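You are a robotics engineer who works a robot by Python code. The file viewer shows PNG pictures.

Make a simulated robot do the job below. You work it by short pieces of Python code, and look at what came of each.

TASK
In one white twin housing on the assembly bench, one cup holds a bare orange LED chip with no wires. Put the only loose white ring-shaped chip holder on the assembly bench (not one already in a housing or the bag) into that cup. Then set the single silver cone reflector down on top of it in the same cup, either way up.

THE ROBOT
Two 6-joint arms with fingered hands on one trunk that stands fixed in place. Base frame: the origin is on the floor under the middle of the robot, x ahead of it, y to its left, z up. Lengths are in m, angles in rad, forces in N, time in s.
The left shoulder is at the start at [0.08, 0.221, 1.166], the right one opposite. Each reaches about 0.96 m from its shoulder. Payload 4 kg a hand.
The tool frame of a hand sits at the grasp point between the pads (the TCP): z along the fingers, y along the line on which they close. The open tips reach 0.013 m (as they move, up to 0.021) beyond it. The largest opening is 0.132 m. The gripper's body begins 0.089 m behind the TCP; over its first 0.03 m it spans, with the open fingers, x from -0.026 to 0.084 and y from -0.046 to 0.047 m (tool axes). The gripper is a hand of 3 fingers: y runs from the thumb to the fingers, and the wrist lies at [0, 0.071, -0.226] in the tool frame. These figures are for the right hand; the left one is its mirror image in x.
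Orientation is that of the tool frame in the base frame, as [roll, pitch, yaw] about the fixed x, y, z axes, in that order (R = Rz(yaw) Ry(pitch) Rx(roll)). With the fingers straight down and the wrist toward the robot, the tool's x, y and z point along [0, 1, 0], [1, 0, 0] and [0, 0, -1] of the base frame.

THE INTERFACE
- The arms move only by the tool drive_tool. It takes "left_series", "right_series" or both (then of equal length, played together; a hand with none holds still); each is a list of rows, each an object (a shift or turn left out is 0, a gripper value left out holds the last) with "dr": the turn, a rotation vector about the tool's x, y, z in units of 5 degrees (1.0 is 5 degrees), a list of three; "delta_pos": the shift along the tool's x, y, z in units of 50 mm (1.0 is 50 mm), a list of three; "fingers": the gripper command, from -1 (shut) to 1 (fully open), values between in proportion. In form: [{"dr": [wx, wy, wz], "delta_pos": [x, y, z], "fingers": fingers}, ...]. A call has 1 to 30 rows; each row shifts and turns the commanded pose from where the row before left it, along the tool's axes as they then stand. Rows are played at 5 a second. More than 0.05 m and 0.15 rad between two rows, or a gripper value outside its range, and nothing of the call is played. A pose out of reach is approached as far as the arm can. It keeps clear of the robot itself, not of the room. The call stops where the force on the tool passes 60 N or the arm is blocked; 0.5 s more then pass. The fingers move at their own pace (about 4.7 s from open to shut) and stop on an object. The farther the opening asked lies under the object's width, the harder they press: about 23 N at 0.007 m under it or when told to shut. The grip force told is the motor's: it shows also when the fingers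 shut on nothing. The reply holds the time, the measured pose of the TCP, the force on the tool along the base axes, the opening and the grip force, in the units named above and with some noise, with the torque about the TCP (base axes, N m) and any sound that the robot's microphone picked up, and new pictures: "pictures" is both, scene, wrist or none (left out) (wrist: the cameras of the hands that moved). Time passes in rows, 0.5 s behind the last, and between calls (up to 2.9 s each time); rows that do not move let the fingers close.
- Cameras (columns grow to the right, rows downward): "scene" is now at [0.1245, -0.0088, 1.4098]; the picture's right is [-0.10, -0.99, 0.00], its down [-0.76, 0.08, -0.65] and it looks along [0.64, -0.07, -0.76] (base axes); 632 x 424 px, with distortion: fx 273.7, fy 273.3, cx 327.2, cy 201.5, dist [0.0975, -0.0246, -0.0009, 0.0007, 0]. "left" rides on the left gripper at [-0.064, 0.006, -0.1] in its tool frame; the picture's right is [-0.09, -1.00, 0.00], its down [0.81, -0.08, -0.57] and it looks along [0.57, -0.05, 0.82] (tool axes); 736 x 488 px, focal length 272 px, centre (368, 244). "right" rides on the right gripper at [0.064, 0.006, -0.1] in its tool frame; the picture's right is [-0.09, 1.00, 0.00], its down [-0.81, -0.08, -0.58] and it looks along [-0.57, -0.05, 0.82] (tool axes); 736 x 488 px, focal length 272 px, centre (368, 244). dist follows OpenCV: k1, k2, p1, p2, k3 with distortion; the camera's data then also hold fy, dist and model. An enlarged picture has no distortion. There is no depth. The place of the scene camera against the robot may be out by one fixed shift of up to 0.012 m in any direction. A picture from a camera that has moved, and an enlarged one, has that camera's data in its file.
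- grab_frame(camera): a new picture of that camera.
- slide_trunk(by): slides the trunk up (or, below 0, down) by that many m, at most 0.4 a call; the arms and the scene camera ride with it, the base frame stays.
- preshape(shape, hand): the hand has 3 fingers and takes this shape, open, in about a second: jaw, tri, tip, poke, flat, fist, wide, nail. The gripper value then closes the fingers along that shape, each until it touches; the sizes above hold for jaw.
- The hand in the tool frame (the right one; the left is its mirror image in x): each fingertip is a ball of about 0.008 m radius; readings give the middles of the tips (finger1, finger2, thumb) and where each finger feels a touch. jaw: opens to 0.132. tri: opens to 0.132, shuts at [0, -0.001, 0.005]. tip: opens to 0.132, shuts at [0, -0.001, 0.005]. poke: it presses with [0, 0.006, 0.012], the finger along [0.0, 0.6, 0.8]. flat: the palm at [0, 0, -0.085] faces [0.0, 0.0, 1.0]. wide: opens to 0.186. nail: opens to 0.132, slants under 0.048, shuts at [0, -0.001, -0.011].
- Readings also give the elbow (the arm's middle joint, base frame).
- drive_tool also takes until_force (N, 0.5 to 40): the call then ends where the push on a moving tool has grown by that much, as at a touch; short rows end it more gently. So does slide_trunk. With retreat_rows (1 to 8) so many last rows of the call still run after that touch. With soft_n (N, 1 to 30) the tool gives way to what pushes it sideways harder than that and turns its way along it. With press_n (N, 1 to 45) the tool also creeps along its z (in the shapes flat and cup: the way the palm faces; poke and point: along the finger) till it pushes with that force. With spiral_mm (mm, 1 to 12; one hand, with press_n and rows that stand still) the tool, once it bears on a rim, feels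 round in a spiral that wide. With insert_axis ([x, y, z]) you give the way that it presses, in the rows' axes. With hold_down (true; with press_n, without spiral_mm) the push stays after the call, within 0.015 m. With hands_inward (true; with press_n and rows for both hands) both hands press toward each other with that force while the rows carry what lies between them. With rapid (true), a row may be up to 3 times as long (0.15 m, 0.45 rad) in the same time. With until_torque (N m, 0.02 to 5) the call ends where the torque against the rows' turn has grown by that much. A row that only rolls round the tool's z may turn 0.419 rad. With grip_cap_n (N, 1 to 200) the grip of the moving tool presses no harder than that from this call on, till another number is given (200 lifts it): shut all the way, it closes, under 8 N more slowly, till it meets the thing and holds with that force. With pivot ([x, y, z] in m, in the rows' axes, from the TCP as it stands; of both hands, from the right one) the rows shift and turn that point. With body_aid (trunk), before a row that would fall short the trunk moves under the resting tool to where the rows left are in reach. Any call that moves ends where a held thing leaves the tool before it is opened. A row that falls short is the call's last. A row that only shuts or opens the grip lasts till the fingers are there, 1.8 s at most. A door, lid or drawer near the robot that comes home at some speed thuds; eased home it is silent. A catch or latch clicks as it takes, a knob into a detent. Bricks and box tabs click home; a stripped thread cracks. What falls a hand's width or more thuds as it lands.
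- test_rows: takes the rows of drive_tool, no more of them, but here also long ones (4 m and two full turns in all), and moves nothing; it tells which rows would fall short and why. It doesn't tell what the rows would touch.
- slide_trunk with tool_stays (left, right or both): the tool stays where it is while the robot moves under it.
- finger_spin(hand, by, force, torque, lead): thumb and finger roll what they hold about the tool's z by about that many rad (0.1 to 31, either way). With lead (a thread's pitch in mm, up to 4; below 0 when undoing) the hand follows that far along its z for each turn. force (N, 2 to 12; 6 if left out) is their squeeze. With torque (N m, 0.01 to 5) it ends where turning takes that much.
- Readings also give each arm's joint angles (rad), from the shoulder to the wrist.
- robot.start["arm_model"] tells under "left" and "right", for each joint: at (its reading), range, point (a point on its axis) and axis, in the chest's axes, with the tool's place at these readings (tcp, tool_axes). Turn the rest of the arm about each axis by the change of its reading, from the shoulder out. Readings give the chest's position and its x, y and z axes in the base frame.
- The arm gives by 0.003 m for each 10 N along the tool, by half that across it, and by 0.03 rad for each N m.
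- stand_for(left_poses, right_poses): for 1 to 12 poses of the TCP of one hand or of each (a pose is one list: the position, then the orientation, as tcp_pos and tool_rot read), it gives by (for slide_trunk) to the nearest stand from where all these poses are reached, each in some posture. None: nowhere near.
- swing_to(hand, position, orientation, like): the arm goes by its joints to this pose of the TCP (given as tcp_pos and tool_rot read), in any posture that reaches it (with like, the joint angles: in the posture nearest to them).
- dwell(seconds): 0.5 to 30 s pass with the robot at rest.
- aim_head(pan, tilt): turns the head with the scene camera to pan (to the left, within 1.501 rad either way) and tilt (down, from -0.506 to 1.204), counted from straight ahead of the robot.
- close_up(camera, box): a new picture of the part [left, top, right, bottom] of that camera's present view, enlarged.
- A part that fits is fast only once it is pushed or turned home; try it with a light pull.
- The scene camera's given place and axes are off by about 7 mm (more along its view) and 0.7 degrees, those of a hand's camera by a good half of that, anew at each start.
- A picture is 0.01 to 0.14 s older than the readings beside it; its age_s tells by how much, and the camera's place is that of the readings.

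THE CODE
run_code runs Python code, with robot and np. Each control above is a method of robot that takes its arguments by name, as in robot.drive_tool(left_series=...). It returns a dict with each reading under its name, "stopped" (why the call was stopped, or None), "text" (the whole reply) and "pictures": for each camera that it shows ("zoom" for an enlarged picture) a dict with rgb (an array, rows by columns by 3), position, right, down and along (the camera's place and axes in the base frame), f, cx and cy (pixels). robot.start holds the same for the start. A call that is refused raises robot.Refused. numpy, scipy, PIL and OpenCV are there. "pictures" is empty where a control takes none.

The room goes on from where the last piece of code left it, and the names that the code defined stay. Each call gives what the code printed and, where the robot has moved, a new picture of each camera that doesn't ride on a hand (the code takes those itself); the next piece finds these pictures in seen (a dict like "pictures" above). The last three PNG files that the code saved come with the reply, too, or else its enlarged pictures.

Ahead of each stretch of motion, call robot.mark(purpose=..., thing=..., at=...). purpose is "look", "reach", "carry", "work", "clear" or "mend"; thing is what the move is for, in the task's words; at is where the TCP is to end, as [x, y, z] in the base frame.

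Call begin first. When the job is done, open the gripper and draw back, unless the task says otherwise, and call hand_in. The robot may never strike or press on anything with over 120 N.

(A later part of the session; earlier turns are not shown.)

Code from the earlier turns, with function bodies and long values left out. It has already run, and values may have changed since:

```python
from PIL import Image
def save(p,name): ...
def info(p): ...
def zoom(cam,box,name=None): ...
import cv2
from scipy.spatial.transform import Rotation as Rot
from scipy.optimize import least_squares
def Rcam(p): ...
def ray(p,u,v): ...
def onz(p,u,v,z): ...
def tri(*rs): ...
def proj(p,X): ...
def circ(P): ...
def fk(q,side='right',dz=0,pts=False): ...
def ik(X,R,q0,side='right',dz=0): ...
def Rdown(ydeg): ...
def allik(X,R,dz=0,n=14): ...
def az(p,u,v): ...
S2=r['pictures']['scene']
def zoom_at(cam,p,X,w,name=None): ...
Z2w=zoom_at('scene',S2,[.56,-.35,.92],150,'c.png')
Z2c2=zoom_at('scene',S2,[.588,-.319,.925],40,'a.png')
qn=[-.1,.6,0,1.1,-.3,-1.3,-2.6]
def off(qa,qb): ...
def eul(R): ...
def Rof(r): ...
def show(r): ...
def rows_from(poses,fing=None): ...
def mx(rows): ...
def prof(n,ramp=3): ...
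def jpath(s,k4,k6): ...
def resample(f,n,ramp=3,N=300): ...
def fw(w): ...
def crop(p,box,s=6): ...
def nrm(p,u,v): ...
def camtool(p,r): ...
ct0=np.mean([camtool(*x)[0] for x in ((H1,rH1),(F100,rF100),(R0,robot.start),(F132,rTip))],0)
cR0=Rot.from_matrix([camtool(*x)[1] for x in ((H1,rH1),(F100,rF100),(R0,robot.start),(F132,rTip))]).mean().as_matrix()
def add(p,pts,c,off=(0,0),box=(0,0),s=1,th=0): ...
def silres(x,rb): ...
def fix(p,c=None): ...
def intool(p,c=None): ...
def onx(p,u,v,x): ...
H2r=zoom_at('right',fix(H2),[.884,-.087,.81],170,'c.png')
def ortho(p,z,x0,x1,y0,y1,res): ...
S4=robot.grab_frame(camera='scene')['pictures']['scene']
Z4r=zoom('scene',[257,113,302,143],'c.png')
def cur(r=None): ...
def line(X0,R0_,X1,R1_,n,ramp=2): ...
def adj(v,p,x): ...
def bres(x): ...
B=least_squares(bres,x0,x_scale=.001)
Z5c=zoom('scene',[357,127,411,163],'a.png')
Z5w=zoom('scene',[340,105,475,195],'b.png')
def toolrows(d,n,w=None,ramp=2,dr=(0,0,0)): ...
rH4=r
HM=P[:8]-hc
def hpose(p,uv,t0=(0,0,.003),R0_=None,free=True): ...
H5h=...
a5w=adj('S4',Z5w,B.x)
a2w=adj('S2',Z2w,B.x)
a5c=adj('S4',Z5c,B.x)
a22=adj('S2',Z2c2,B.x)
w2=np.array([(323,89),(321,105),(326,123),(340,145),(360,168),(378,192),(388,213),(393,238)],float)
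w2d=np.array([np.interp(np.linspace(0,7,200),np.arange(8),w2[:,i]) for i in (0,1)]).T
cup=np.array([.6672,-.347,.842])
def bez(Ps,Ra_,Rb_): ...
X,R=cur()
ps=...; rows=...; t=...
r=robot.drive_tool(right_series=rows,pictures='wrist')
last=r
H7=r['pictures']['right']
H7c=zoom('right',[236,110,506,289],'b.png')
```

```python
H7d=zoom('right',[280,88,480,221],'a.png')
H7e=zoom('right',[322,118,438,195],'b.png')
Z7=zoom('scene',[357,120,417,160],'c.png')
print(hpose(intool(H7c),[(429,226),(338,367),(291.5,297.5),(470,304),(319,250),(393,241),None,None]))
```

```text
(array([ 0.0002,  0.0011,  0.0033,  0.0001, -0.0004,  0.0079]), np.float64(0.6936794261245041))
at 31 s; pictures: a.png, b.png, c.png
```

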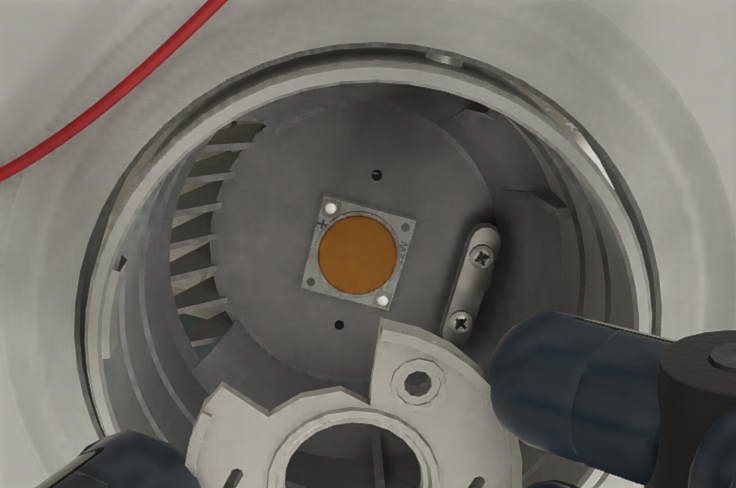

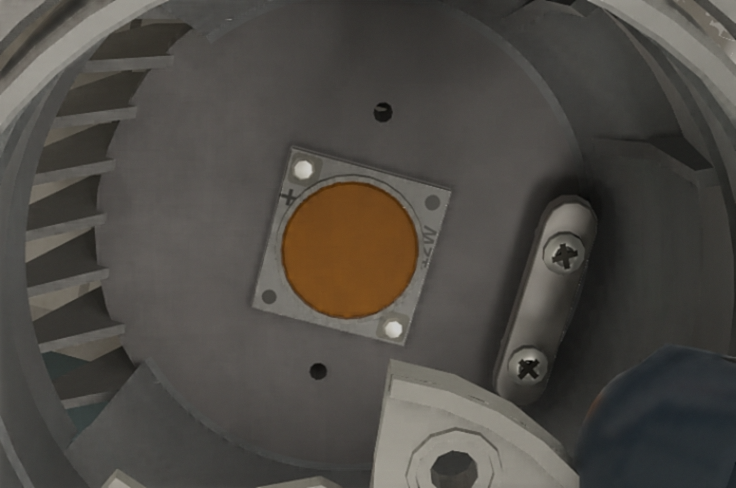

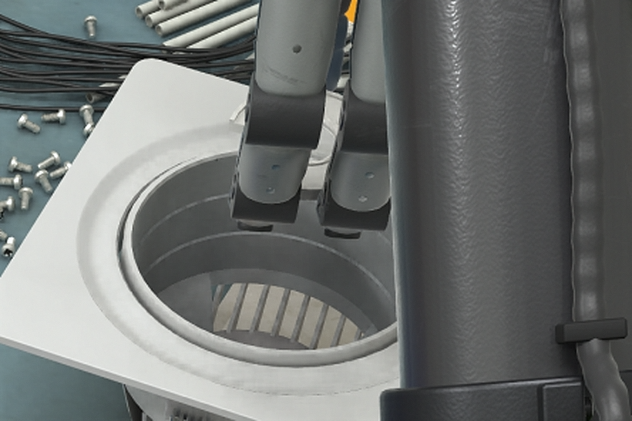

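```python
d7=fix(H7d); e7=fix(H7e)
inn=[(98,340),(115,255),(160,180),(230,118),(300,91),(375,82),(450,93),(530,130),(595,195),(630,265),(638,320)]
for z in (.838,.84,.842,.844): print(z,circ([onz(d7,u,v,z) for u,v in inn]))
for z in (.778,.782,.785,.788):
    a,b=onz(e7,383,112,z),onz(e7,318,371,z); d=a-b
    print(z,(a+b)/2,np.linalg.norm(d),np.degrees(np.arctan2(d[1],d[0])),'chip',onz(e7,350,250,z+.0015))
print('holder hole spacing',np.linalg.norm(HM[0]-HM[1]), 'now at', np.degrees(np.arctan2(*(HM[0]-HM[1])[1::-1]))-13+.4)
c0=(onz(e7,383,112,.784)+onz(e7,318,371,.784))/2
for z in (.785,.788,.791):
  for uv in ((565,257),(528,369),(520,295),(575,312)):
    d=onz(e7,*uv,z)-c0; print(z,uv,np.linalg.norm(d[:2]).round(4),np.degrees(np.arctan2(d[1],d[0])).round(0))
for uv in ((127,260),(113,358)):
    d=onz(d7,*uv,.840)-cup; print('tab',np.linalg.norm(d[:2]).round(4),np.degrees(np.arctan2(d[1],d[0])).round(0))
```

```text
0.838 (array([ 0.6668, -0.344 ]), np.float64(0.04245396798293754), array([ 0.    , -0.0001, -0.0001,  0.0003,  0.0001, -0.    , -0.0001, -0.0001, -0.0001,  0.0001,  0.    ]))
0.84 (array([ 0.6664, -0.3448]), np.float64(0.04188011312969327), array([ 0.    , -0.0001, -0.0001,  0.0003,  0.0001, -0.    , -0.0001, -0.0001, -0.0001,  0.0001,  0.    ]))
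0.842 (array([ 0.666 , -0.3456]), np.float64(0.04130625827644151), array([ 0.    , -0.0001, -0.0001,  0.0003,  0.0001, -0.    , -0.0001, -0.0001, -0.0001,  0.0001,  0.    ]))
0.844 (array([ 0.6656, -0.3465]), np.float64(0.04073240342321636), array([ 0.    , -0.0001, -0.0001,  0.0003,  0.0001, -0.    , -0.0001, -0.0001, -0.0001,  0.0001,  0.    ]))
0.778 [ 0.6666 -0.3444  0.778 ] 0.03193724787292893 -133.41463304145205 chip [ 0.6665 -0.3445  0.7795]
0.782 [ 0.6661 -0.3456  0.782 ] 0.03132295380962148 -133.4146330414519 chip [ 0.666  -0.3457  0.7835]
0.785 [ 0.6657 -0.3465  0.785 ] 0.03086223326214092 -133.41463304145202 chip [ 0.6656 -0.3465  0.7865]
0.788 [ 0.6653 -0.3473  0.788 ] 0.030401512714660434 -133.41463304145202 chip [ 0.6652 -0.3474  0.7895]
holder hole spacing 0.03090501488741292 now at -147.65126841122512
0.785 (565, 257) 0.0252 148.0
0.785 (528, 369) 0.0263 116.0
0.785 (520, 295) 0.021 135.0
0.785 (575, 312) 0.028 134.0
0.788 (565, 257) 0.0247 150.0
0.788 (528, 369) 0.0253 118.0
0.788 (520, 295) 0.0203 137.0
0.788 (575, 312) 0.0272 136.0
0.791 (565, 257) 0.0243 152.0
0.791 (528, 369) 0.0243 120.0
0.791 (520, 295) 0.0198 140.0
0.791 (575, 312) 0.0265 138.0
tab 0.0377 -57.0
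tab 0.0378 -32.0
at 31 s; pictures: none, as the robot has not moved
```

```python
def toolpose(p):
    Rt=Rot.from_matrix(Rcam(p)).as_matrix()@cR0.T; return np.array(p['position'])-Rt@ct0,Rt
cup=np.array([.6657,-.3463,.8435])
Xt,Rt=toolpose(H7); print(Xt,last['right_tcp_pos'])
goal=cup+.0015*np.array([.707,-.707,0])-Rt@np.array([.0002,.0011,0]); goal[2]=.8485
d=Rt.T@(goal-Xt); print(d)
r=robot.drive_tool(right_series=toolrows(d,7),pictures='wrist',until_force=2.5); last=r; show(r)
H8=r['pictures']['right']; H8c=zoom('right',[226,100,536,305],'a.png')
Z8=zoom('scene',[357,122,417,162],'b.png')
```

```text
[ 0.6688 -0.3488  0.8819] [0.6688, -0.3477, 0.8817]
[-0.0008  0.0015  0.0334]
time: 33.1
right_tcp_pos: [0.6667, -0.3465, 0.8483]
right_tool_rot: [-3.139, -0.002, -2.009]
right_force: [-0.3, 0.6, 0.5]
right_torque: [-0.01, -0.01, 0.01]
right_width: 0.036
right_gripper_force: 5.7
right_shape: tip
right_fingertips: [[0.0117, 0.0264, 0.0057], [-0.0116, 0.0255, 0.0052], [-0.0001, -0.0263, 0.0027]]
right_touch: [[0.0092, 0.0202, 0.0049], [-0.0084, 0.0204, 0.0053], [0.0002, -0.0192, 0.0035]]
right_joint angles: [0.182, 0.607, 0.0, 1.682, -0.166, -1.604, -2.95]
right_elbow: [0.3212, -0.2642, 0.8787]
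right joints allow a turn about the tool's z of: [1.222, 0.0]
trunk travel left (down, up): [-0.418, 0.422]
chest position: [0.0043, 0.001, 1.1644]
at 33 s; pictures: scene, a.png, b.png
```

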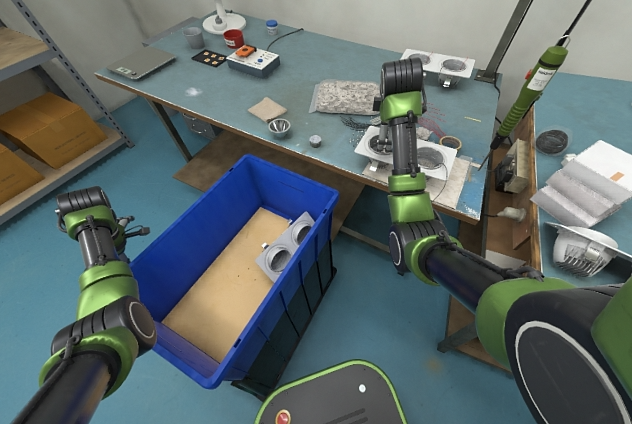

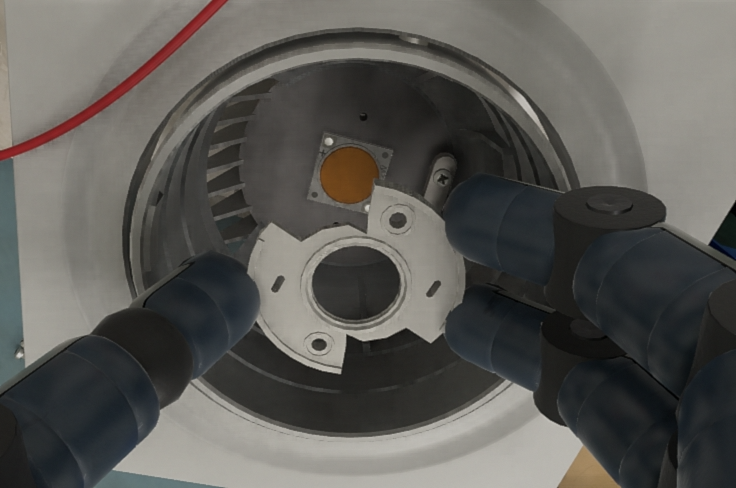

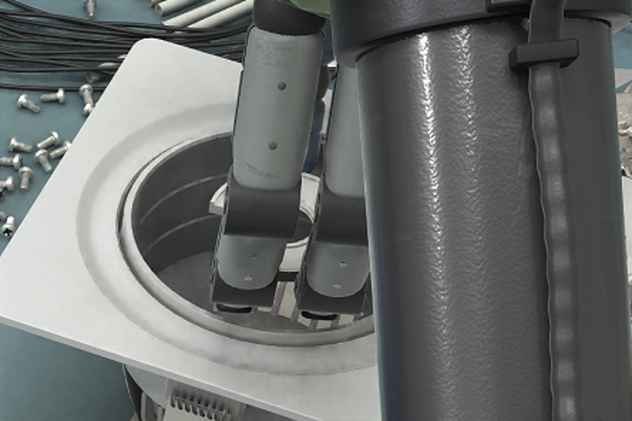

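```python
t8=intool(H8c); f8=fix(H8c)
inn8=[(141,265),(155,198),(205,122),(275,74),(350,60),(430,70),(500,110),(545,170),(205,378),(270,418),(355,436),(440,420),(500,383)]
for z in (.002,.004,.006): print(z,circ([onz(t8,u,v,z) for u,v in inn8]))
for z in (.058,.061,.064): print(z,onz(t8,349,175,z))
print('chip',tri(ray(f8,349,175),ray(e7,350,250)),onz(f8,349,175,.7865))
Xt,Rt=toolpose(H8); print('holder',Xt+Rt@[.0002,.0011,.0033])
for z in (.842,.844,.846): print(z,circ([onz(f8,u,v,z) for u,v in inn8])[:2])
```

```text
0.002 (array([0.0017, 0.0012]), np.float64(0.03921221756267198), array([ 0.0007, -0.0003, -0.0003,  0.0004,  0.0002,  0.0002, -0.0001, -0.0007, -0.0006, -0.0005,  0.0004,  0.0005,  0.0001]))
0.004 (array([0.0006, 0.0011]), np.float64(0.03995338945506059), array([ 0.0008, -0.0003, -0.0003,  0.0004,  0.0002,  0.0003, -0.0001, -0.0007, -0.0006, -0.0005,  0.0004,  0.0005,  0.0001]))
0.006 (array([-0.0006,  0.0011]), np.float64(0.04069456134744921), array([ 0.0008, -0.0003, -0.0003,  0.0004,  0.0002,  0.0003, -0.0001, -0.0007, -0.0006, -0.0006,  0.0004,  0.0005,  0.0001]))
0.058 [0.0014 0.0008 0.058 ]
0.061 [0.0003 0.0008 0.061 ]
0.064 [-0.0009  0.0007  0.064 ]
chip (array([ 0.6656, -0.3457,  0.7845]), [0.00034127398359890297, 0.00034127398359911287]) [ 0.665  -0.3462  0.7865]
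holder [ 0.6645 -0.3459  0.8447]
0.842 (array([ 0.6649, -0.3453]), np.float64(0.040674146992173595))
0.844 (array([ 0.6644, -0.3463]), np.float64(0.03993435592486967))
0.846 (array([ 0.6638, -0.3473]), np.float64(0.03919456485757076))
at 33 s; pictures: none, as the robot has not moved
```

```python
rows=toolrows([0,-.0013,0],1)+[{}]*2+[{'fingers':fw(.042)}]*2
r=robot.drive_tool(right_series=rows,pictures='wrist'); last=r; show(r)
H9=r['pictures']['right']; H9c=zoom('right',[226,100,536,305],'a.png'); H9d=zoom('right',[304,124,444,217],'b.png')
```

```text
time: 34.8
right_tcp_pos: [0.6678, -0.3473, 0.8484]
right_tool_rot: [-3.139, -0.002, -2.009]
right_force: [-0.7, 0.5, 0.7]
right_mean force: [0.01, -0.12, -0.13]
right_torque: [-0.01, -0.02, -0.01]
right_width: 0.0424
right_gripper_force: 0.0
right_shape: tip
right_fingertips: [[0.0124, 0.0283, 0.0054], [-0.0121, 0.0285, 0.0056], [0.001, -0.0288, 0.0034]]
right_touch: [-, -, [-0.0001, -0.0372, 0.007]]
right_joint angles: [0.183, 0.613, 0.0, 1.676, -0.164, -1.6, -2.951]
right_elbow: [0.3217, -0.2663, 0.8789]
right joints allow a turn about the tool's z of: [1.222, 0.0]
trunk travel left (down, up): [-0.418, 0.422]
chest position: [0.0042, 0.001, 1.1644]
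at 35 s; pictures: scene, a.png, b.png
```

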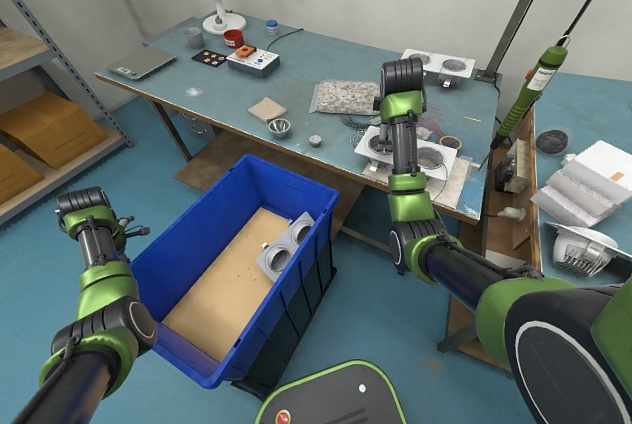

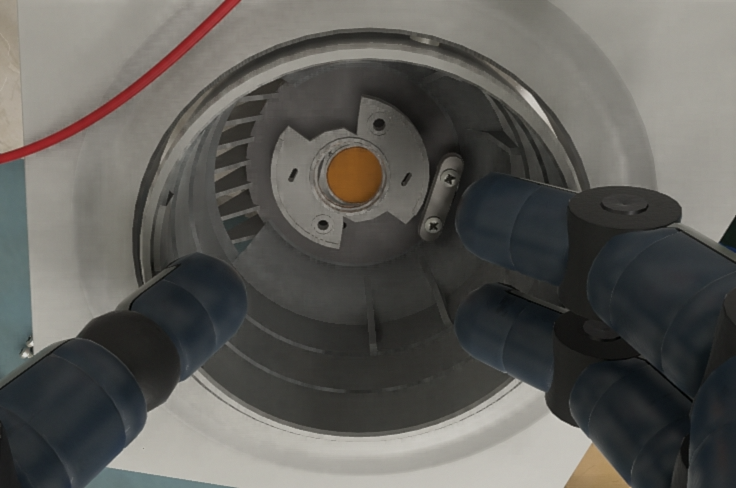

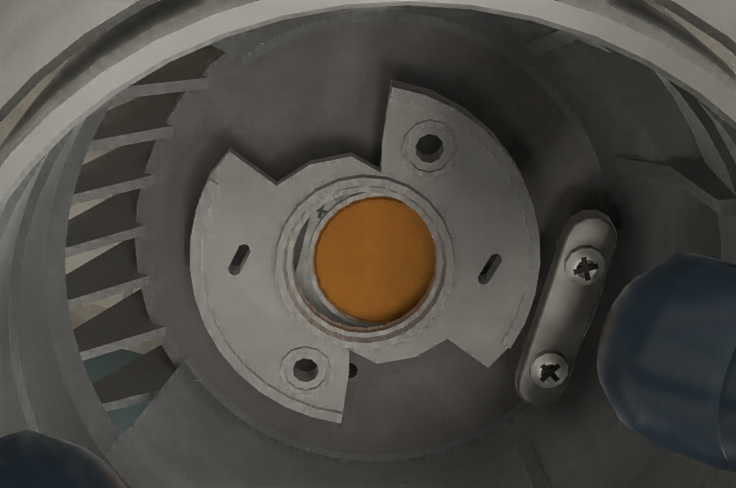

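```python
x,e=hpose(fix(H9d),[(429,149),(305,369),(239,259),(490,268),(276,184),(381,172),(449,338),(349,348)],t0=[.667,-.347,.79],R0_=np.eye(3)); print('holder in cup',x,e); hold_in=x
s2=adj('S2',S2,B.x); s4=adj('S4',S4,B.x)
for a,b in (((260,194),(247,154)),((337,227),(339,191)),((243,393),(214,388))): print('crate',tri(ray(s2,*a),ray(s4,*b)))
zc=tri(ray(s2,260,194),ray(s4,247,154))[0][2]; print('crate left',onz(s2,151,329,zc))
print('left arm',fk(last['left_joint angles'],'left',pts=True)[2])
rc=B.x[-4:-1].copy(); a4r=adj('S4',Z4r,B.x)
def over(p,curves,name,s=2):
    im=cv2.resize(np.asarray(p['rgb']).astype(np.uint8),None,fx=s,fy=s,interpolation=cv2.INTER_CUBIC)
    for C in curves: cv2.polylines(im,[(proj(p,C)*s).astype(np.int32)],True,(255,0,0),1,cv2.LINE_AA)
    Image.fromarray(im).save(name)
th=np.linspace(0,2*np.pi,90)
def ring(c,r): return np.array(c)+r*np.c_[np.cos(th),np.sin(th),0*th]
prof_r=[(0,.0362),(0,.0312),(.002,.0362),(.012,.0285),(.022,.0243),(.032,.0185),(.042,.011)]
over(a4r,[ring(rc-[0,0,d],q) for d,q in prof_r],'a.png'); over(adj('H2',H2r,B.x),[ring(rc-[0,0,d],q) for d,q in prof_r],'b.png')
def Rtilt(yd,al,be): return Rdown(yd)@Rot.from_euler('x',al,degrees=True).as_matrix()@Rot.from_euler('y',-be,degrees=True).as_matrix()
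for al,be in ((3,16),(3,19),(4,17),(4,20),(4,23),(5,20),(5,25)):
    w=Rdown(0).T@Rtilt(0,al,be)@[0,.071,-.226]; yd=190-np.degrees(np.arctan2(w[0],w[1])); R=Rtilt(yd,al,be); X=rc+[0,0,-.001]-R[:,2]*.0047
    out=[]
    for dz_ in (0,-.06,-.12,-.16):
        q,e=ik(X,R,[-.2,1.3,0,.5,-.3,-1,-2.6],dz=dz_); out.append((round(q[3],2),round(e,4)))
    print(al,be,round(yd),w,out,robot.stand_for(right_poses=[X.tolist()+eul(R)])['text'])
```

```text
holder in cup [ 0.6667 -0.3471  0.789  -0.0112  0.0226 -0.228 ] 1.644879829011984
crate (array([0.9049, 0.0562, 0.6979]), [0.001192125855259077, 0.0011921258552590858])
crate (array([ 0.6605, -0.211 ,  0.6793]), [0.0011948117256079973, 0.0011948117256080195])
crate (array([0.2301, 0.1958, 0.7153]), [0.0008185172341676042, 0.0008185172341675802])
crate left [0.4783 0.4458 0.6979]
left arm [[0.0792 0.2202 1.271 ]
 [0.0792 0.2202 1.1674]
 [0.1426 0.2406 1.0767]
 [0.3198 0.2976 0.8877]
 [0.4259 0.3317 0.8562]
 [0.647  0.4027 0.8697]
 [0.6311 0.4133 0.8023]]
3 16 153 [ 0.0623  0.0823 -0.2132] [(np.float64(0.21), np.float64(0.0132)), (np.float64(0.21), np.float64(0.0049)), (np.float64(0.21), np.float64(0.0009)), (np.float64(0.21), np.float64(0.0006))] by: None
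3 19 148 [ 0.0736  0.0821 -0.2097] [(np.float64(0.21), np.float64(0.0079)), (np.float64(0.31), np.float64(0.0)), (np.float64(0.47), np.float64(0.0)), (np.float64(0.48), np.float64(0.0))] by: None
4 17 152 [ 0.0661  0.0859 -0.2106] [(np.float64(0.21), np.float64(0.0093)), (np.float64(0.21), np.float64(0.0008)), (np.float64(0.42), np.float64(0.0)), (np.float64(0.44), np.float64(0.0))] by: None
4 20 148 [ 0.0773  0.0856 -0.2069] [(np.float64(0.21), np.float64(0.004)), (np.float64(0.46), np.float64(0.0)), (np.float64(0.56), np.float64(0.0)), (np.float64(0.58), np.float64(0.0))] by: None
4 23 144 [ 0.0883  0.0853 -0.2026] [(np.float64(0.36), np.float64(0.0)), (np.float64(0.59), np.float64(0.0)), (np.float64(0.67), np.float64(0.0)), (np.float64(0.68), np.float64(0.0))] by: None
5 20 149 [ 0.0773  0.0892 -0.2054] [(np.float64(0.21), np.float64(0.002)), (np.float64(0.51), np.float64(0.0)), (np.float64(0.6), np.float64(0.0)), (np.float64(0.62), np.float64(0.0))] by: None
5 25 143 [ 0.0955  0.0886 -0.1979] [(np.float64(0.51), np.float64(0.0)), (np.float64(0.68), np.float64(0.0)), (np.float64(0.75), np.float64(0.0)), (np.float64(0.76), np.float64(0.0))] by: None
at 35 s; pictures: scene, a.png, b.png
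```

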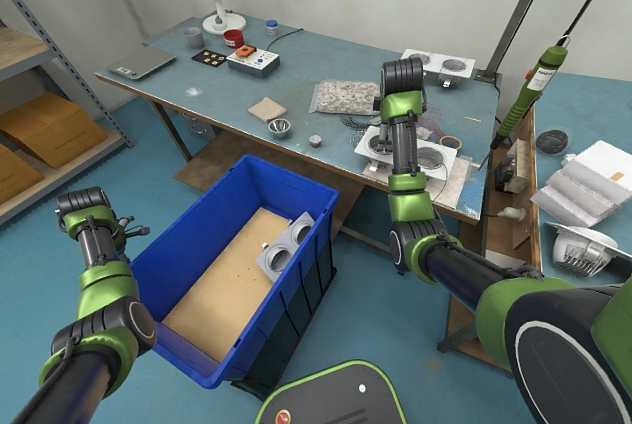

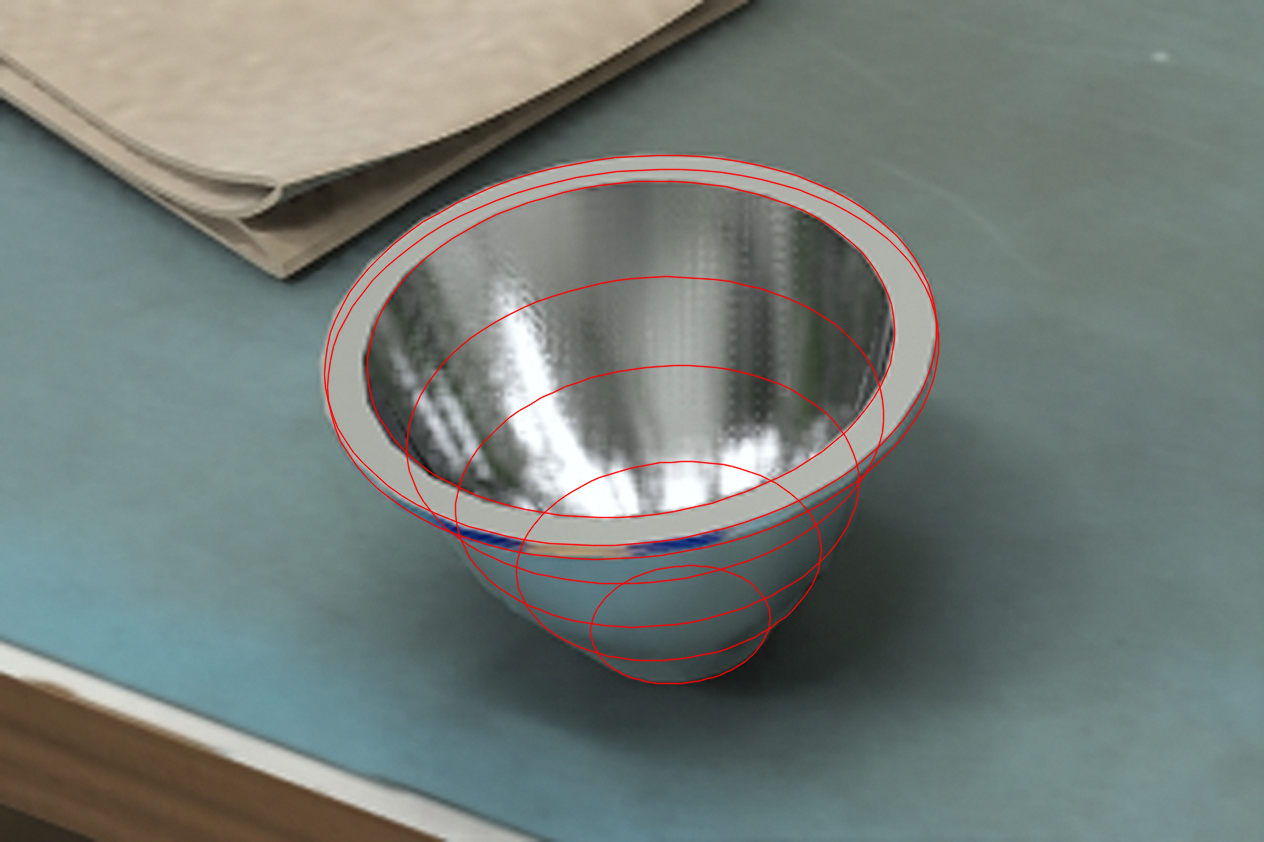

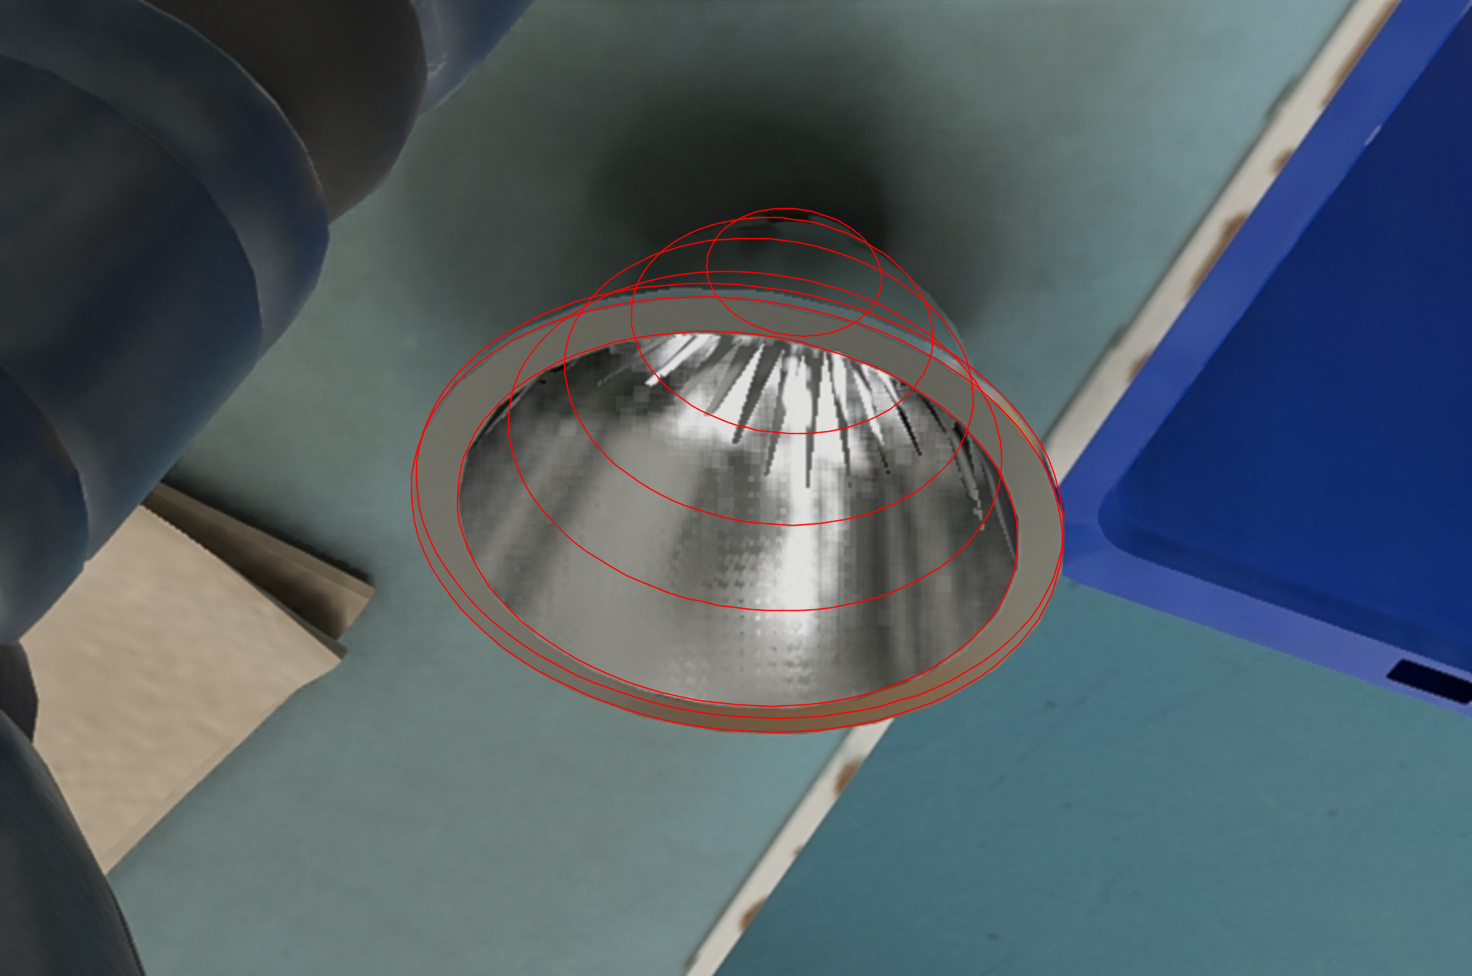

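```python
def reach_rows(X,R,n=14):
    X0,R0_=cur(); ps,_,_=resample(bez([X0,X0+[0,0,.07],X+[-.02,-.02,.12],X],R0_,R),n,ramp=2,N=60); return rows_from(ps)
for al,be in ((4,20),(4,23),(5,25),(4,28),(4,31),(8,22),(8,26),(12,18),(16,5),(18,5),(20,5)):
    w=Rdown(0).T@Rtilt(0,al,be)@[0,.071,-.226]; yd=190-np.degrees(np.arctan2(w[0],w[1])); R=Rtilt(yd,al,be); X=rc+[0,0,-.001]-R[:,2]*.0047
    q,e=ik(X,R,[-.2,1.3,0,.5,-.3,-1,-2.6])
    print(al,be,round(yd),q.round(2),round(e,4),robot.test_rows(right_series=reach_rows(X,R))['text'].split('\n')[0][:330],robot.stand_for(right_poses=[X.tolist()+eul(R)])['text'])
print(fk(rH4['right_joint angles'])[0],rH4['right_tcp_pos'])
```

```text
4 20 148 [-0.18  1.25  0.    0.21 -0.43 -0.71 -2.07] 0.004 right hand would fall short: row 14 (row 14: the arm is stretched; short by 0.003 m and 0.0 rad; the last pose is in reach with the trunk moved by -0.05 m; with body_aid the robot looks for a place from which the rows are in reach) by: None
4 23 144 [-0.18  1.18  0.    0.36 -0.43 -0.77 -2.01] 0.0 every row is in reach by: None
5 25 143 [-0.18  1.09  0.    0.51 -0.42 -0.81 -2.01] 0.0 every row is in reach by: None
4 28 139 [-0.18  1.05  0.    0.59 -0.43 -0.84 -1.92] 0.0 every row is in reach by: None
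4 31 136 [-0.18  1.    0.    0.68 -0.45 -0.86 -1.86] 0.0 every row is in reach by: -0.1
8 22 150 [-0.18  1.09  0.    0.52 -0.38 -0.77 -2.16] 0.0 every row is in reach by: None
8 26 145 [-0.18  1.02  0.    0.63 -0.41 -0.8  -2.06] 0.0 every row is in reach by: -0.2
12 18 159 [-0.18  1.07  0.    0.56 -0.32 -0.72 -2.37] 0.0 every row is in reach by: None
16 5 181 [-0.18  1.09  0.    0.53 -0.1  -0.64 -2.92] 0.0 every row is in reach by: None
18 5 182 [-0.18  1.04  0.    0.62 -0.1  -0.64 -2.93] 0.0 every row is in reach by: -0.2
20 5 182 [-0.18  0.99  0.    0.68 -0.09 -0.63 -2.94] 0.0 every row is in reach by: -0.1
[ 0.8109 -0.1786  0.7958] [0.8141, -0.177, 0.7917]
at 35 s; pictures: scene
```

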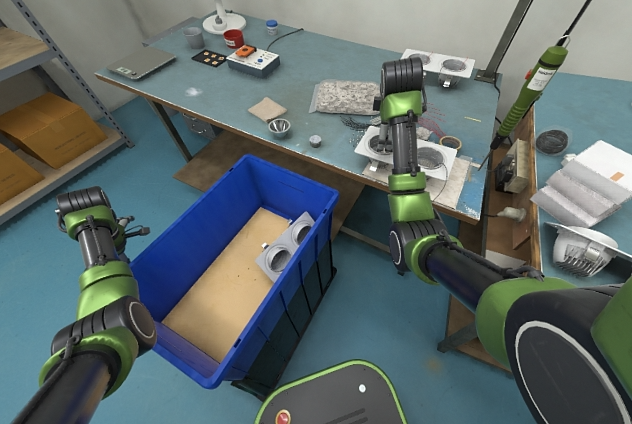

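```python
Rr=Rtilt(141,2.5,25.5); Hh=Rdown(141)
f1,f2,tb=np.array([.0122,.0438,.0053]),np.array([-.0122,.0438,.0053]),np.array([0,-.0448,.0042])
print([Hh.T@Rr@v for v in (f1,f2,tb)])
a,b=Hh.T@Rr@f2,Hh.T@Rr@tb
cx_=b[0]-.002
cy_=((a[1]-np.sqrt(.0442**2-(a[0]-cx_)**2))+(b[1]+np.sqrt(.045**2-(b[0]-cx_)**2)))/2
cz_=(a[2]+b[2])/2-.0015      # rim top, 1.5 mm above the two ball centres
rim_in_tool=Rr.T@Hh@np.array([cx_,cy_,cz_]); print(rim_in_tool)
Xr=rc-Rr@rim_in_tool; print(Xr,ik(Xr,Rr,[-.2,1.3,0,.5,-.3,-1,-2.6]))
X0,R0_=cur()
up=toolrows([0,.001,-.008],1)+toolrows([0,0,-.016],1)
X1=X0+R0_@[0,.001,-.024]; Xp=Xr+[0,0,.032]
ps,_,_=resample(bez([X1,X1+[.01,.01,.05],Xp+[-.03,-.04,.09],Xp],R0_,Rr),16,ramp=2)
print(np.array([p[0] for p in ps]).round(3))
rows=rows_from(ps,[fw(.086)]*16)
t=robot.test_rows(right_series=up+rows+toolrows(Rr.T@[0,0,-.032],3)); print(t['text'])
assert t['text'].startswith('every')
robot.mark(purpose='clear',thing='white ring-shaped chip holder',at=X1.tolist())
r=robot.drive_tool(right_series=up); last=r
robot.mark(purpose='reach',thing='silver cone reflector',at=Xr.tolist())
r=robot.drive_tool(right_series=rows,pictures='both'); last=r; show(r)
H10=r['pictures']['right']; S10=r['pictures']['scene']; H10r=zoom('right',[206,110,566,349],'a.png')
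Z10=zoom('scene',[247,100,313,144],'b.png')
```

```text
[array([0.0087, 0.0433, 0.0119]), array([-0.0133,  0.0438,  0.0014]), array([-0.0018, -0.0449,  0.0018])]
[-0.0034  0.0003  0.0018]
[ 0.8896 -0.0791  0.8034] (array([-0.1685,  1.1298,  0.    ,  0.4415, -0.4086, -0.8073, -1.9708]), np.float64(2.4676793727924806e-12))
[[ 0.667 -0.347  0.872]
 [ 0.67  -0.344  0.88 ]
 [ 0.68  -0.332  0.89 ]
 [ 0.696 -0.313  0.898]
 [ 0.713 -0.293  0.903]
 [ 0.731 -0.272  0.906]
 [ 0.748 -0.251  0.907]
 [ 0.765 -0.231  0.907]
 [ 0.783 -0.21   0.905]
 [ 0.8   -0.189  0.902]
 [ 0.817 -0.169  0.897]
 [ 0.833 -0.149  0.891]
 [ 0.85  -0.129  0.883]
 [ 0.865 -0.11   0.871]
 [ 0.879 -0.093  0.856]
 [ 0.887 -0.083  0.843]
 [ 0.89  -0.079  0.835]]
every row is in reach
right fingertips at the last pose, as now bent (base frame): [[0.863, -0.068, 0.793], [0.876, -0.051, 0.804], [0.913, -0.096, 0.803]]
time: 40.4
right_tcp_pos: [0.8898, -0.0795, 0.8359]
right_tool_rot: [-3.097, 0.442, -2.228]
right_force: [0.2, -0.2, -0.5]
right_torque: [0.02, -0.01, -0.02]
right_width: 0.0856
right_gripper_force: 0.0
right_shape: tip
right_fingertips: [[0.0119, 0.0505, 0.0048], [-0.0122, 0.0512, 0.0046], [0.0002, -0.0522, 0.0038]]
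right_joint angles: [-0.166, 1.084, 0.0, 0.644, -0.354, -0.949, -2.053]
right_elbow: [0.4252, -0.1612, 1.022]
right joints allow a turn about the tool's z of: [0.175, -0.698]
trunk travel left (down, up): [-0.418, 0.422]
chest position: [0.0039, 0.0007, 1.1655]
at 40 s; pictures: scene, a.png, b.png
```

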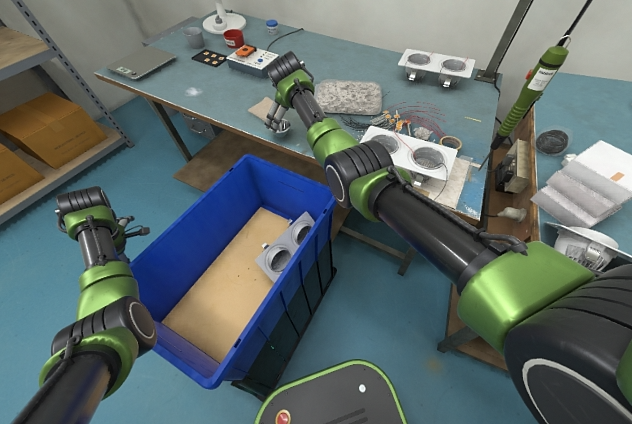

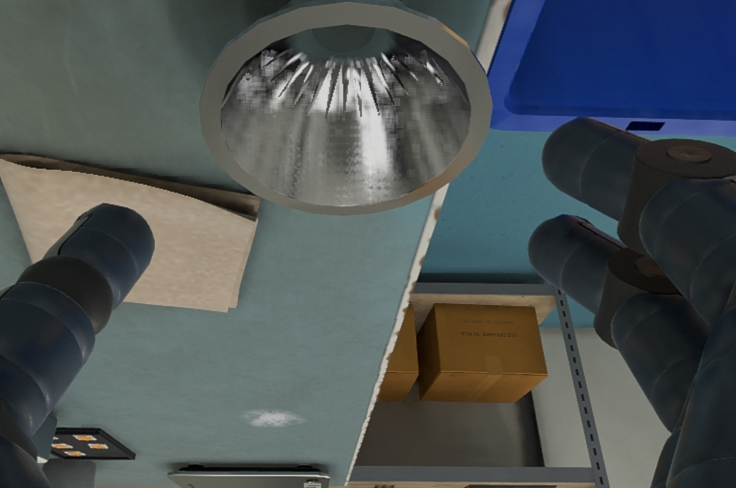

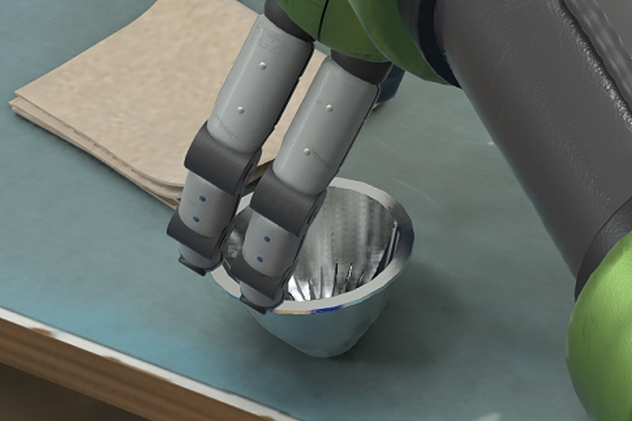

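```python
def fitrim(p,sets,c0,n0=(0,0,1),free=False):
    n0=np.array(n0,float); e1=np.cross(n0,[0,1,0]); e1/=np.linalg.norm(e1); e2=np.cross(n0,e1)
    def N(x):
        n=n0+x[3]*e1+x[4]*e2; return n/np.linalg.norm(n)
    def f(x):
        n=N(x); o=[]
        for rad,pts in sets:
            for u,v in pts:
                a,d=ray(p,u,v); X=a+d*((x[:3]-a)@n)/(d@n); o.append(np.linalg.norm(X-x[:3])-rad)
        return np.r_[o,x[3:]*(0 if free else 10)]
    s=least_squares(f,np.r_[c0,0,0],x_scale=.001); return s.x[:3],N(s.x),np.abs(s.fun).max()
outer=[(199,110),(209,72),(240,36),(285,12),(345,2),(405,9),(455,33),(485,70),(493,110),(480,153),(445,186),(395,208),(340,215),(280,205),(230,177),(206,145)]
inner=[(220,115),(234,75),(270,44),(340,26),(410,37),(455,70),(471,112),(458,155),(415,190),(345,206),(280,193),(235,160)]
print(fitrim(fix(H10r),[(.0362,outer)],rc),fitrim(fix(H10r),[(.0312,inner)],rc),fitrim(fix(H10r),[(.0362,outer),(.0312,inner)],rc,free=True),rc)
print(toolpose(H10)[0])
```

```text
(array([ 0.8909, -0.076 ,  0.8031]), array([0., 0., 1.]), np.float64(0.00033275498060884867)) (array([ 0.8913, -0.0756,  0.8027]), array([ 0., -0.,  1.]), np.float64(0.00021561924761643106)) (array([ 0.8909, -0.0761,  0.8033]), array([0.003 , 0.0061, 1.    ]), np.float64(0.00034996767717804245)) [ 0.8918 -0.076   0.8033]
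[ 0.8894 -0.0791  0.8358]
at 40 s; pictures: none, as the robot has not moved
```

```python
rc=np.array([.891,-.0759,.8030]); Xt,Rt=toolpose(H10)
d=Rr.T@(rc-Rt@rim_in_tool-Xt); print(d)
r=robot.drive_tool(right_series=toolrows(d,6),pictures='wrist'); last=r; show(r)
H11=r['pictures']['right']; H11r=zoom('right',[206,110,566,349],'a.png')
Z11=zoom('scene',[255,108,305,142],'b.png')
```

```text
[0.0143 0.0019 0.0293]
time: 42.0
right_tcp_pos: [0.8901, -0.0788, 0.8036]
right_tool_rot: [-3.097, 0.442, -2.228]
right_force: [0.2, -0.8, 0.3]
right_torque: [-0.01, -0.02, 0.02]
right_width: 0.0856
right_gripper_force: 0.1
right_shape: tip
right_fingertips: [[0.0119, 0.0505, 0.0048], [-0.0122, 0.0512, 0.0046], [0.0002, -0.0522, 0.0038]]
right_joint angles: [-0.166, 1.084, 0.0, 0.55, -0.38, -0.862, -2.011]
right_elbow: [0.4252, -0.1612, 1.022]
right joints allow a turn about the tool's z of: [0.175, -0.524]
trunk travel left (down, up): [-0.418, 0.422]
chest position: [0.0039, 0.0008, 1.1655]
at 42 s; pictures: scene, a.png, b.png
```

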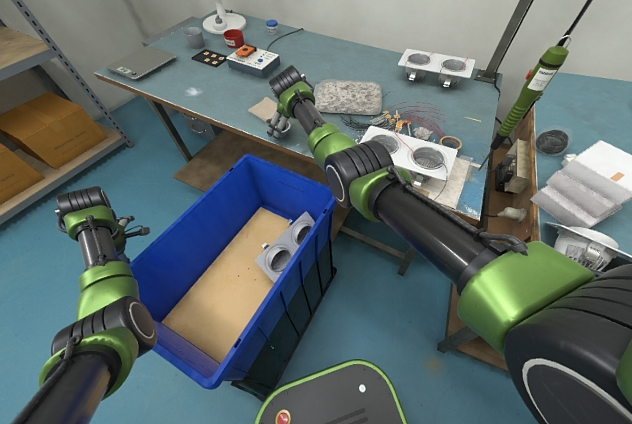

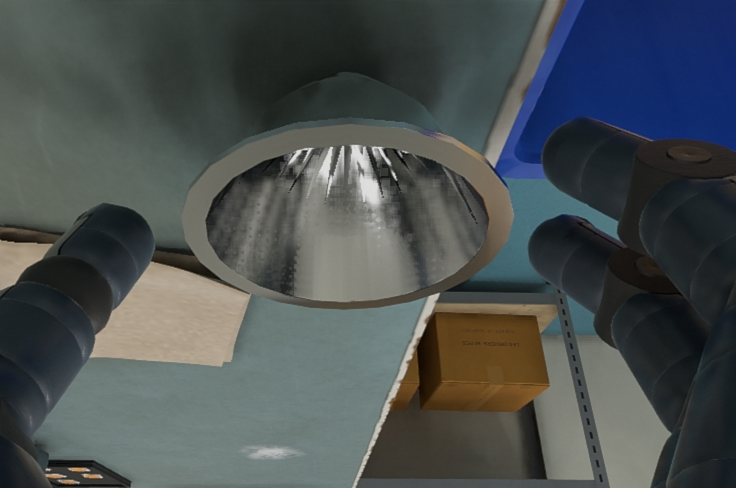

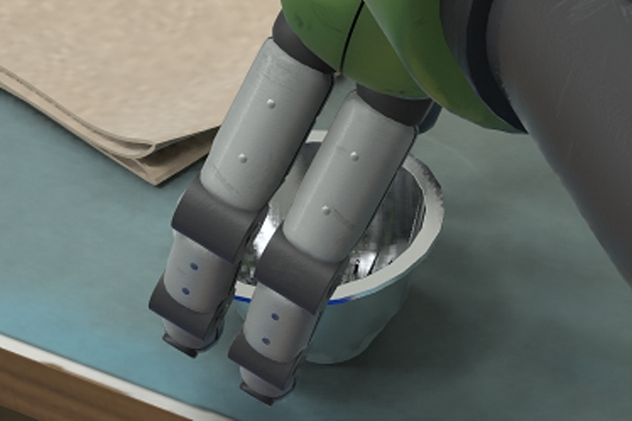

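```python
outer=[(181,217),(193,183),(227,154),(280,132),(340,124),(410,130),(470,152),(506,187),(514,222),(497,256),(440,292),(350,309),(260,296),(200,261)]
inner=[(205,222),(216,196),(245,171),(300,149),(350,145),(415,153),(460,176),(484,200),(488,230),(470,260),(420,289),(350,302),(275,292),(222,261)]
upv=Rof(last).T@[0,0,1.]
c,n,e=fitrim(intool(H11r),[(.0362,outer),(.0312,inner)],rim_in_tool,upv); print(c,e,rim_in_tool,Hh.T@Rr@(c-rim_in_tool))
if np.linalg.norm(c-rim_in_tool)<.0018:
    r=robot.drive_tool(right_series=[{'fingers':fw(.058)}]*5,grip_cap_n=5,pictures='wrist'); last=r; show(r)
    H12r=zoom('right',[206,110,566,349],'a.png'); Z12=zoom('scene',[255,108,305,142],'b.png')
```

```text
[-0.0031  0.0007  0.0024] 0.0004404360675335575 [-0.0034  0.0003  0.0018] [-0.      0.0003  0.0007]
time: 43.6
right_tcp_pos: [0.89, -0.0788, 0.8034]
right_tool_rot: [-3.097, 0.442, -2.228]
right_force: [0.4, 1.3, 0.1]
right_mean force: [-0.22, 0.21, -0.05]
right_torque: [0.01, -0.04, 0.0]
right_width: 0.0652
right_gripper_force: 5.2
right_shape: tip
right_fingertips: [[0.0119, 0.0381, 0.0049], [-0.0117, 0.0419, 0.0058], [-0.0002, -0.0417, 0.0042]]
right_touch: [[0.0075, 0.0329, 0.0029], [-0.0102, 0.0369, 0.0042], [0.0003, -0.0349, 0.0028]]
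right_joint angles: [-0.166, 1.084, 0.0, 0.552, -0.38, -0.862, -2.011]
right_elbow: [0.4252, -0.1612, 1.022]
right joints allow a turn about the tool's z of: [0.175, -0.524]
trunk travel left (down, up): [-0.418, 0.422]
chest position: [0.0039, 0.0008, 1.1655]
at 44 s; pictures: scene, a.png, b.png
```

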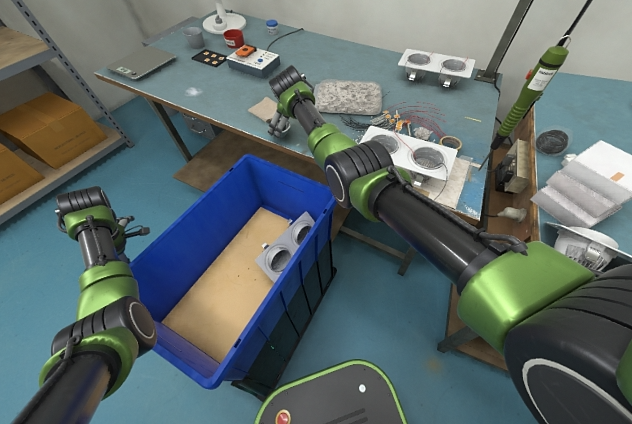

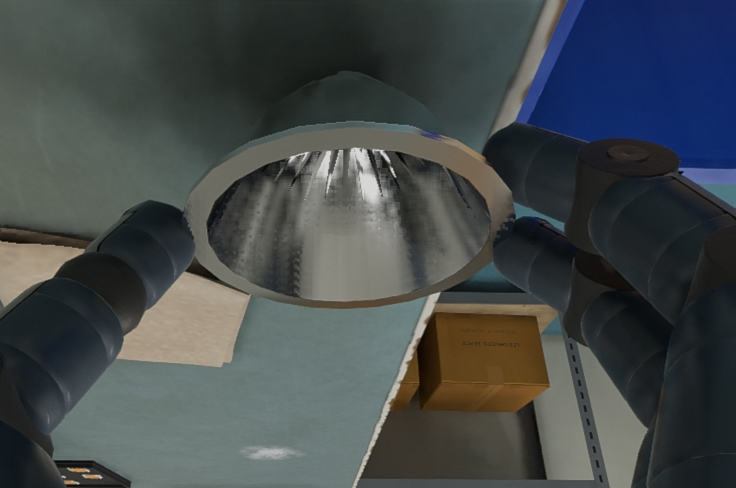

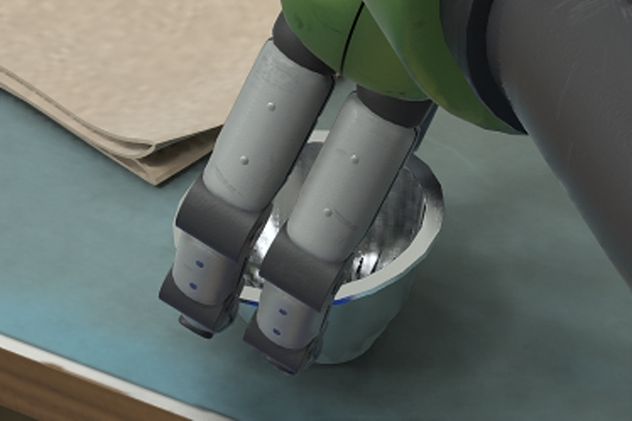

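```python
cup=np.array([.6654,-.3459,.8427]); rim_in_tool=np.array([-.0033,.001,.0024])
aim=cup+.0018*np.array([-.707,.707,0])
X0,R0_=cur(); Xq=aim-R0_@rim_in_tool; Xq[2]=.897
ps,_,_=resample(bez([X0,X0+[-.005,0,.13],Xq+[.03,.035,.075],Xq],R0_,R0_),20,ramp=3)
print(np.array([p[0] for p in ps]).round(3))
rows=rows_from(ps); t=robot.test_rows(right_series=rows+toolrows(R0_.T@[0,0,-.04],3)); print(t['text'])
q,e=ik(Xq-[0,0,.04],R0_,[.2,.6,0,1.7,0,-1.3,-2.3]); print(q,fk(q,pts=True)[2][3:])
assert t['text'].startswith('every')
robot.mark(purpose='carry',thing='silver cone reflector',at=[Xq[0],Xq[1],.861])
r=robot.drive_tool(right_series=rows,pictures='both'); last=r; show(r)
H13=r['pictures']['right']; save(H13,'c.png'); H13r=zoom('right',[186,30,586,295],'a.png')
Z13=zoom('scene',[345,112,420,162],'b.png')
```

```text
[[ 0.89  -0.079  0.803]
 [ 0.89  -0.079  0.81 ]
 [ 0.888 -0.08   0.822]
 [ 0.883 -0.085  0.839]
 [ 0.874 -0.096  0.86 ]
 [ 0.862 -0.109  0.877]
 [ 0.849 -0.125  0.891]
 [ 0.835 -0.141  0.902]
 [ 0.82  -0.159  0.912]
 [ 0.805 -0.177  0.92 ]
 [ 0.79  -0.195  0.926]
 [ 0.774 -0.214  0.93 ]
 [ 0.759 -0.233  0.933]
 [ 0.743 -0.252  0.935]
 [ 0.727 -0.271  0.935]
 [ 0.711 -0.29   0.933]
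 [ 0.696 -0.309  0.928]
 [ 0.681 -0.327  0.92 ]
 [ 0.67  -0.339  0.911]
 [ 0.665 -0.346  0.902]
 [ 0.662 -0.348  0.897]]
every row is in reach
right fingertips at the last pose, as now bent (base frame): [[0.626, -0.331, 0.845], [0.636, -0.311, 0.854], [0.694, -0.373, 0.854]]
[ 0.32    0.4866  0.      1.8304  0.0738 -1.4774 -2.6039] [[ 0.2775 -0.2871  0.8536]
 [ 0.3783 -0.3205  0.9   ]
 [ 0.5404 -0.3742  1.0579]
 [ 0.5914 -0.3858  1.0113]]
time: 48.8
right_tcp_pos: [0.6576, -0.3465, 0.8948]
right_tool_rot: [-3.097, 0.442, -2.228]
right_force: [0.1, 0.2, 0.0]
right_torque: [0.0, 0.01, -0.04]
right_width: 0.0652
right_gripper_force: 4.4
right_shape: tip
right_fingertips: [[0.0119, 0.0381, 0.0049], [-0.0117, 0.0419, 0.0058], [-0.0002, -0.0417, 0.0042]]
right_touch: [[0.0071, 0.0325, 0.0038], [-0.01, 0.0372, 0.005], [-0.0011, -0.0352, 0.0032]]
right_joint angles: [0.323, 0.543, 0.0, 1.888, 0.077, -1.587, -2.595]
right_elbow: [0.2935, -0.2903, 0.8639]
right joints allow a turn about the tool's z of: [0.873, -0.349]
trunk travel left (down, up): [-0.418, 0.422]
chest position: [0.004, -0.0011, 1.1657]
at 49 s; pictures: scene, c.png, a.png, b.png
```

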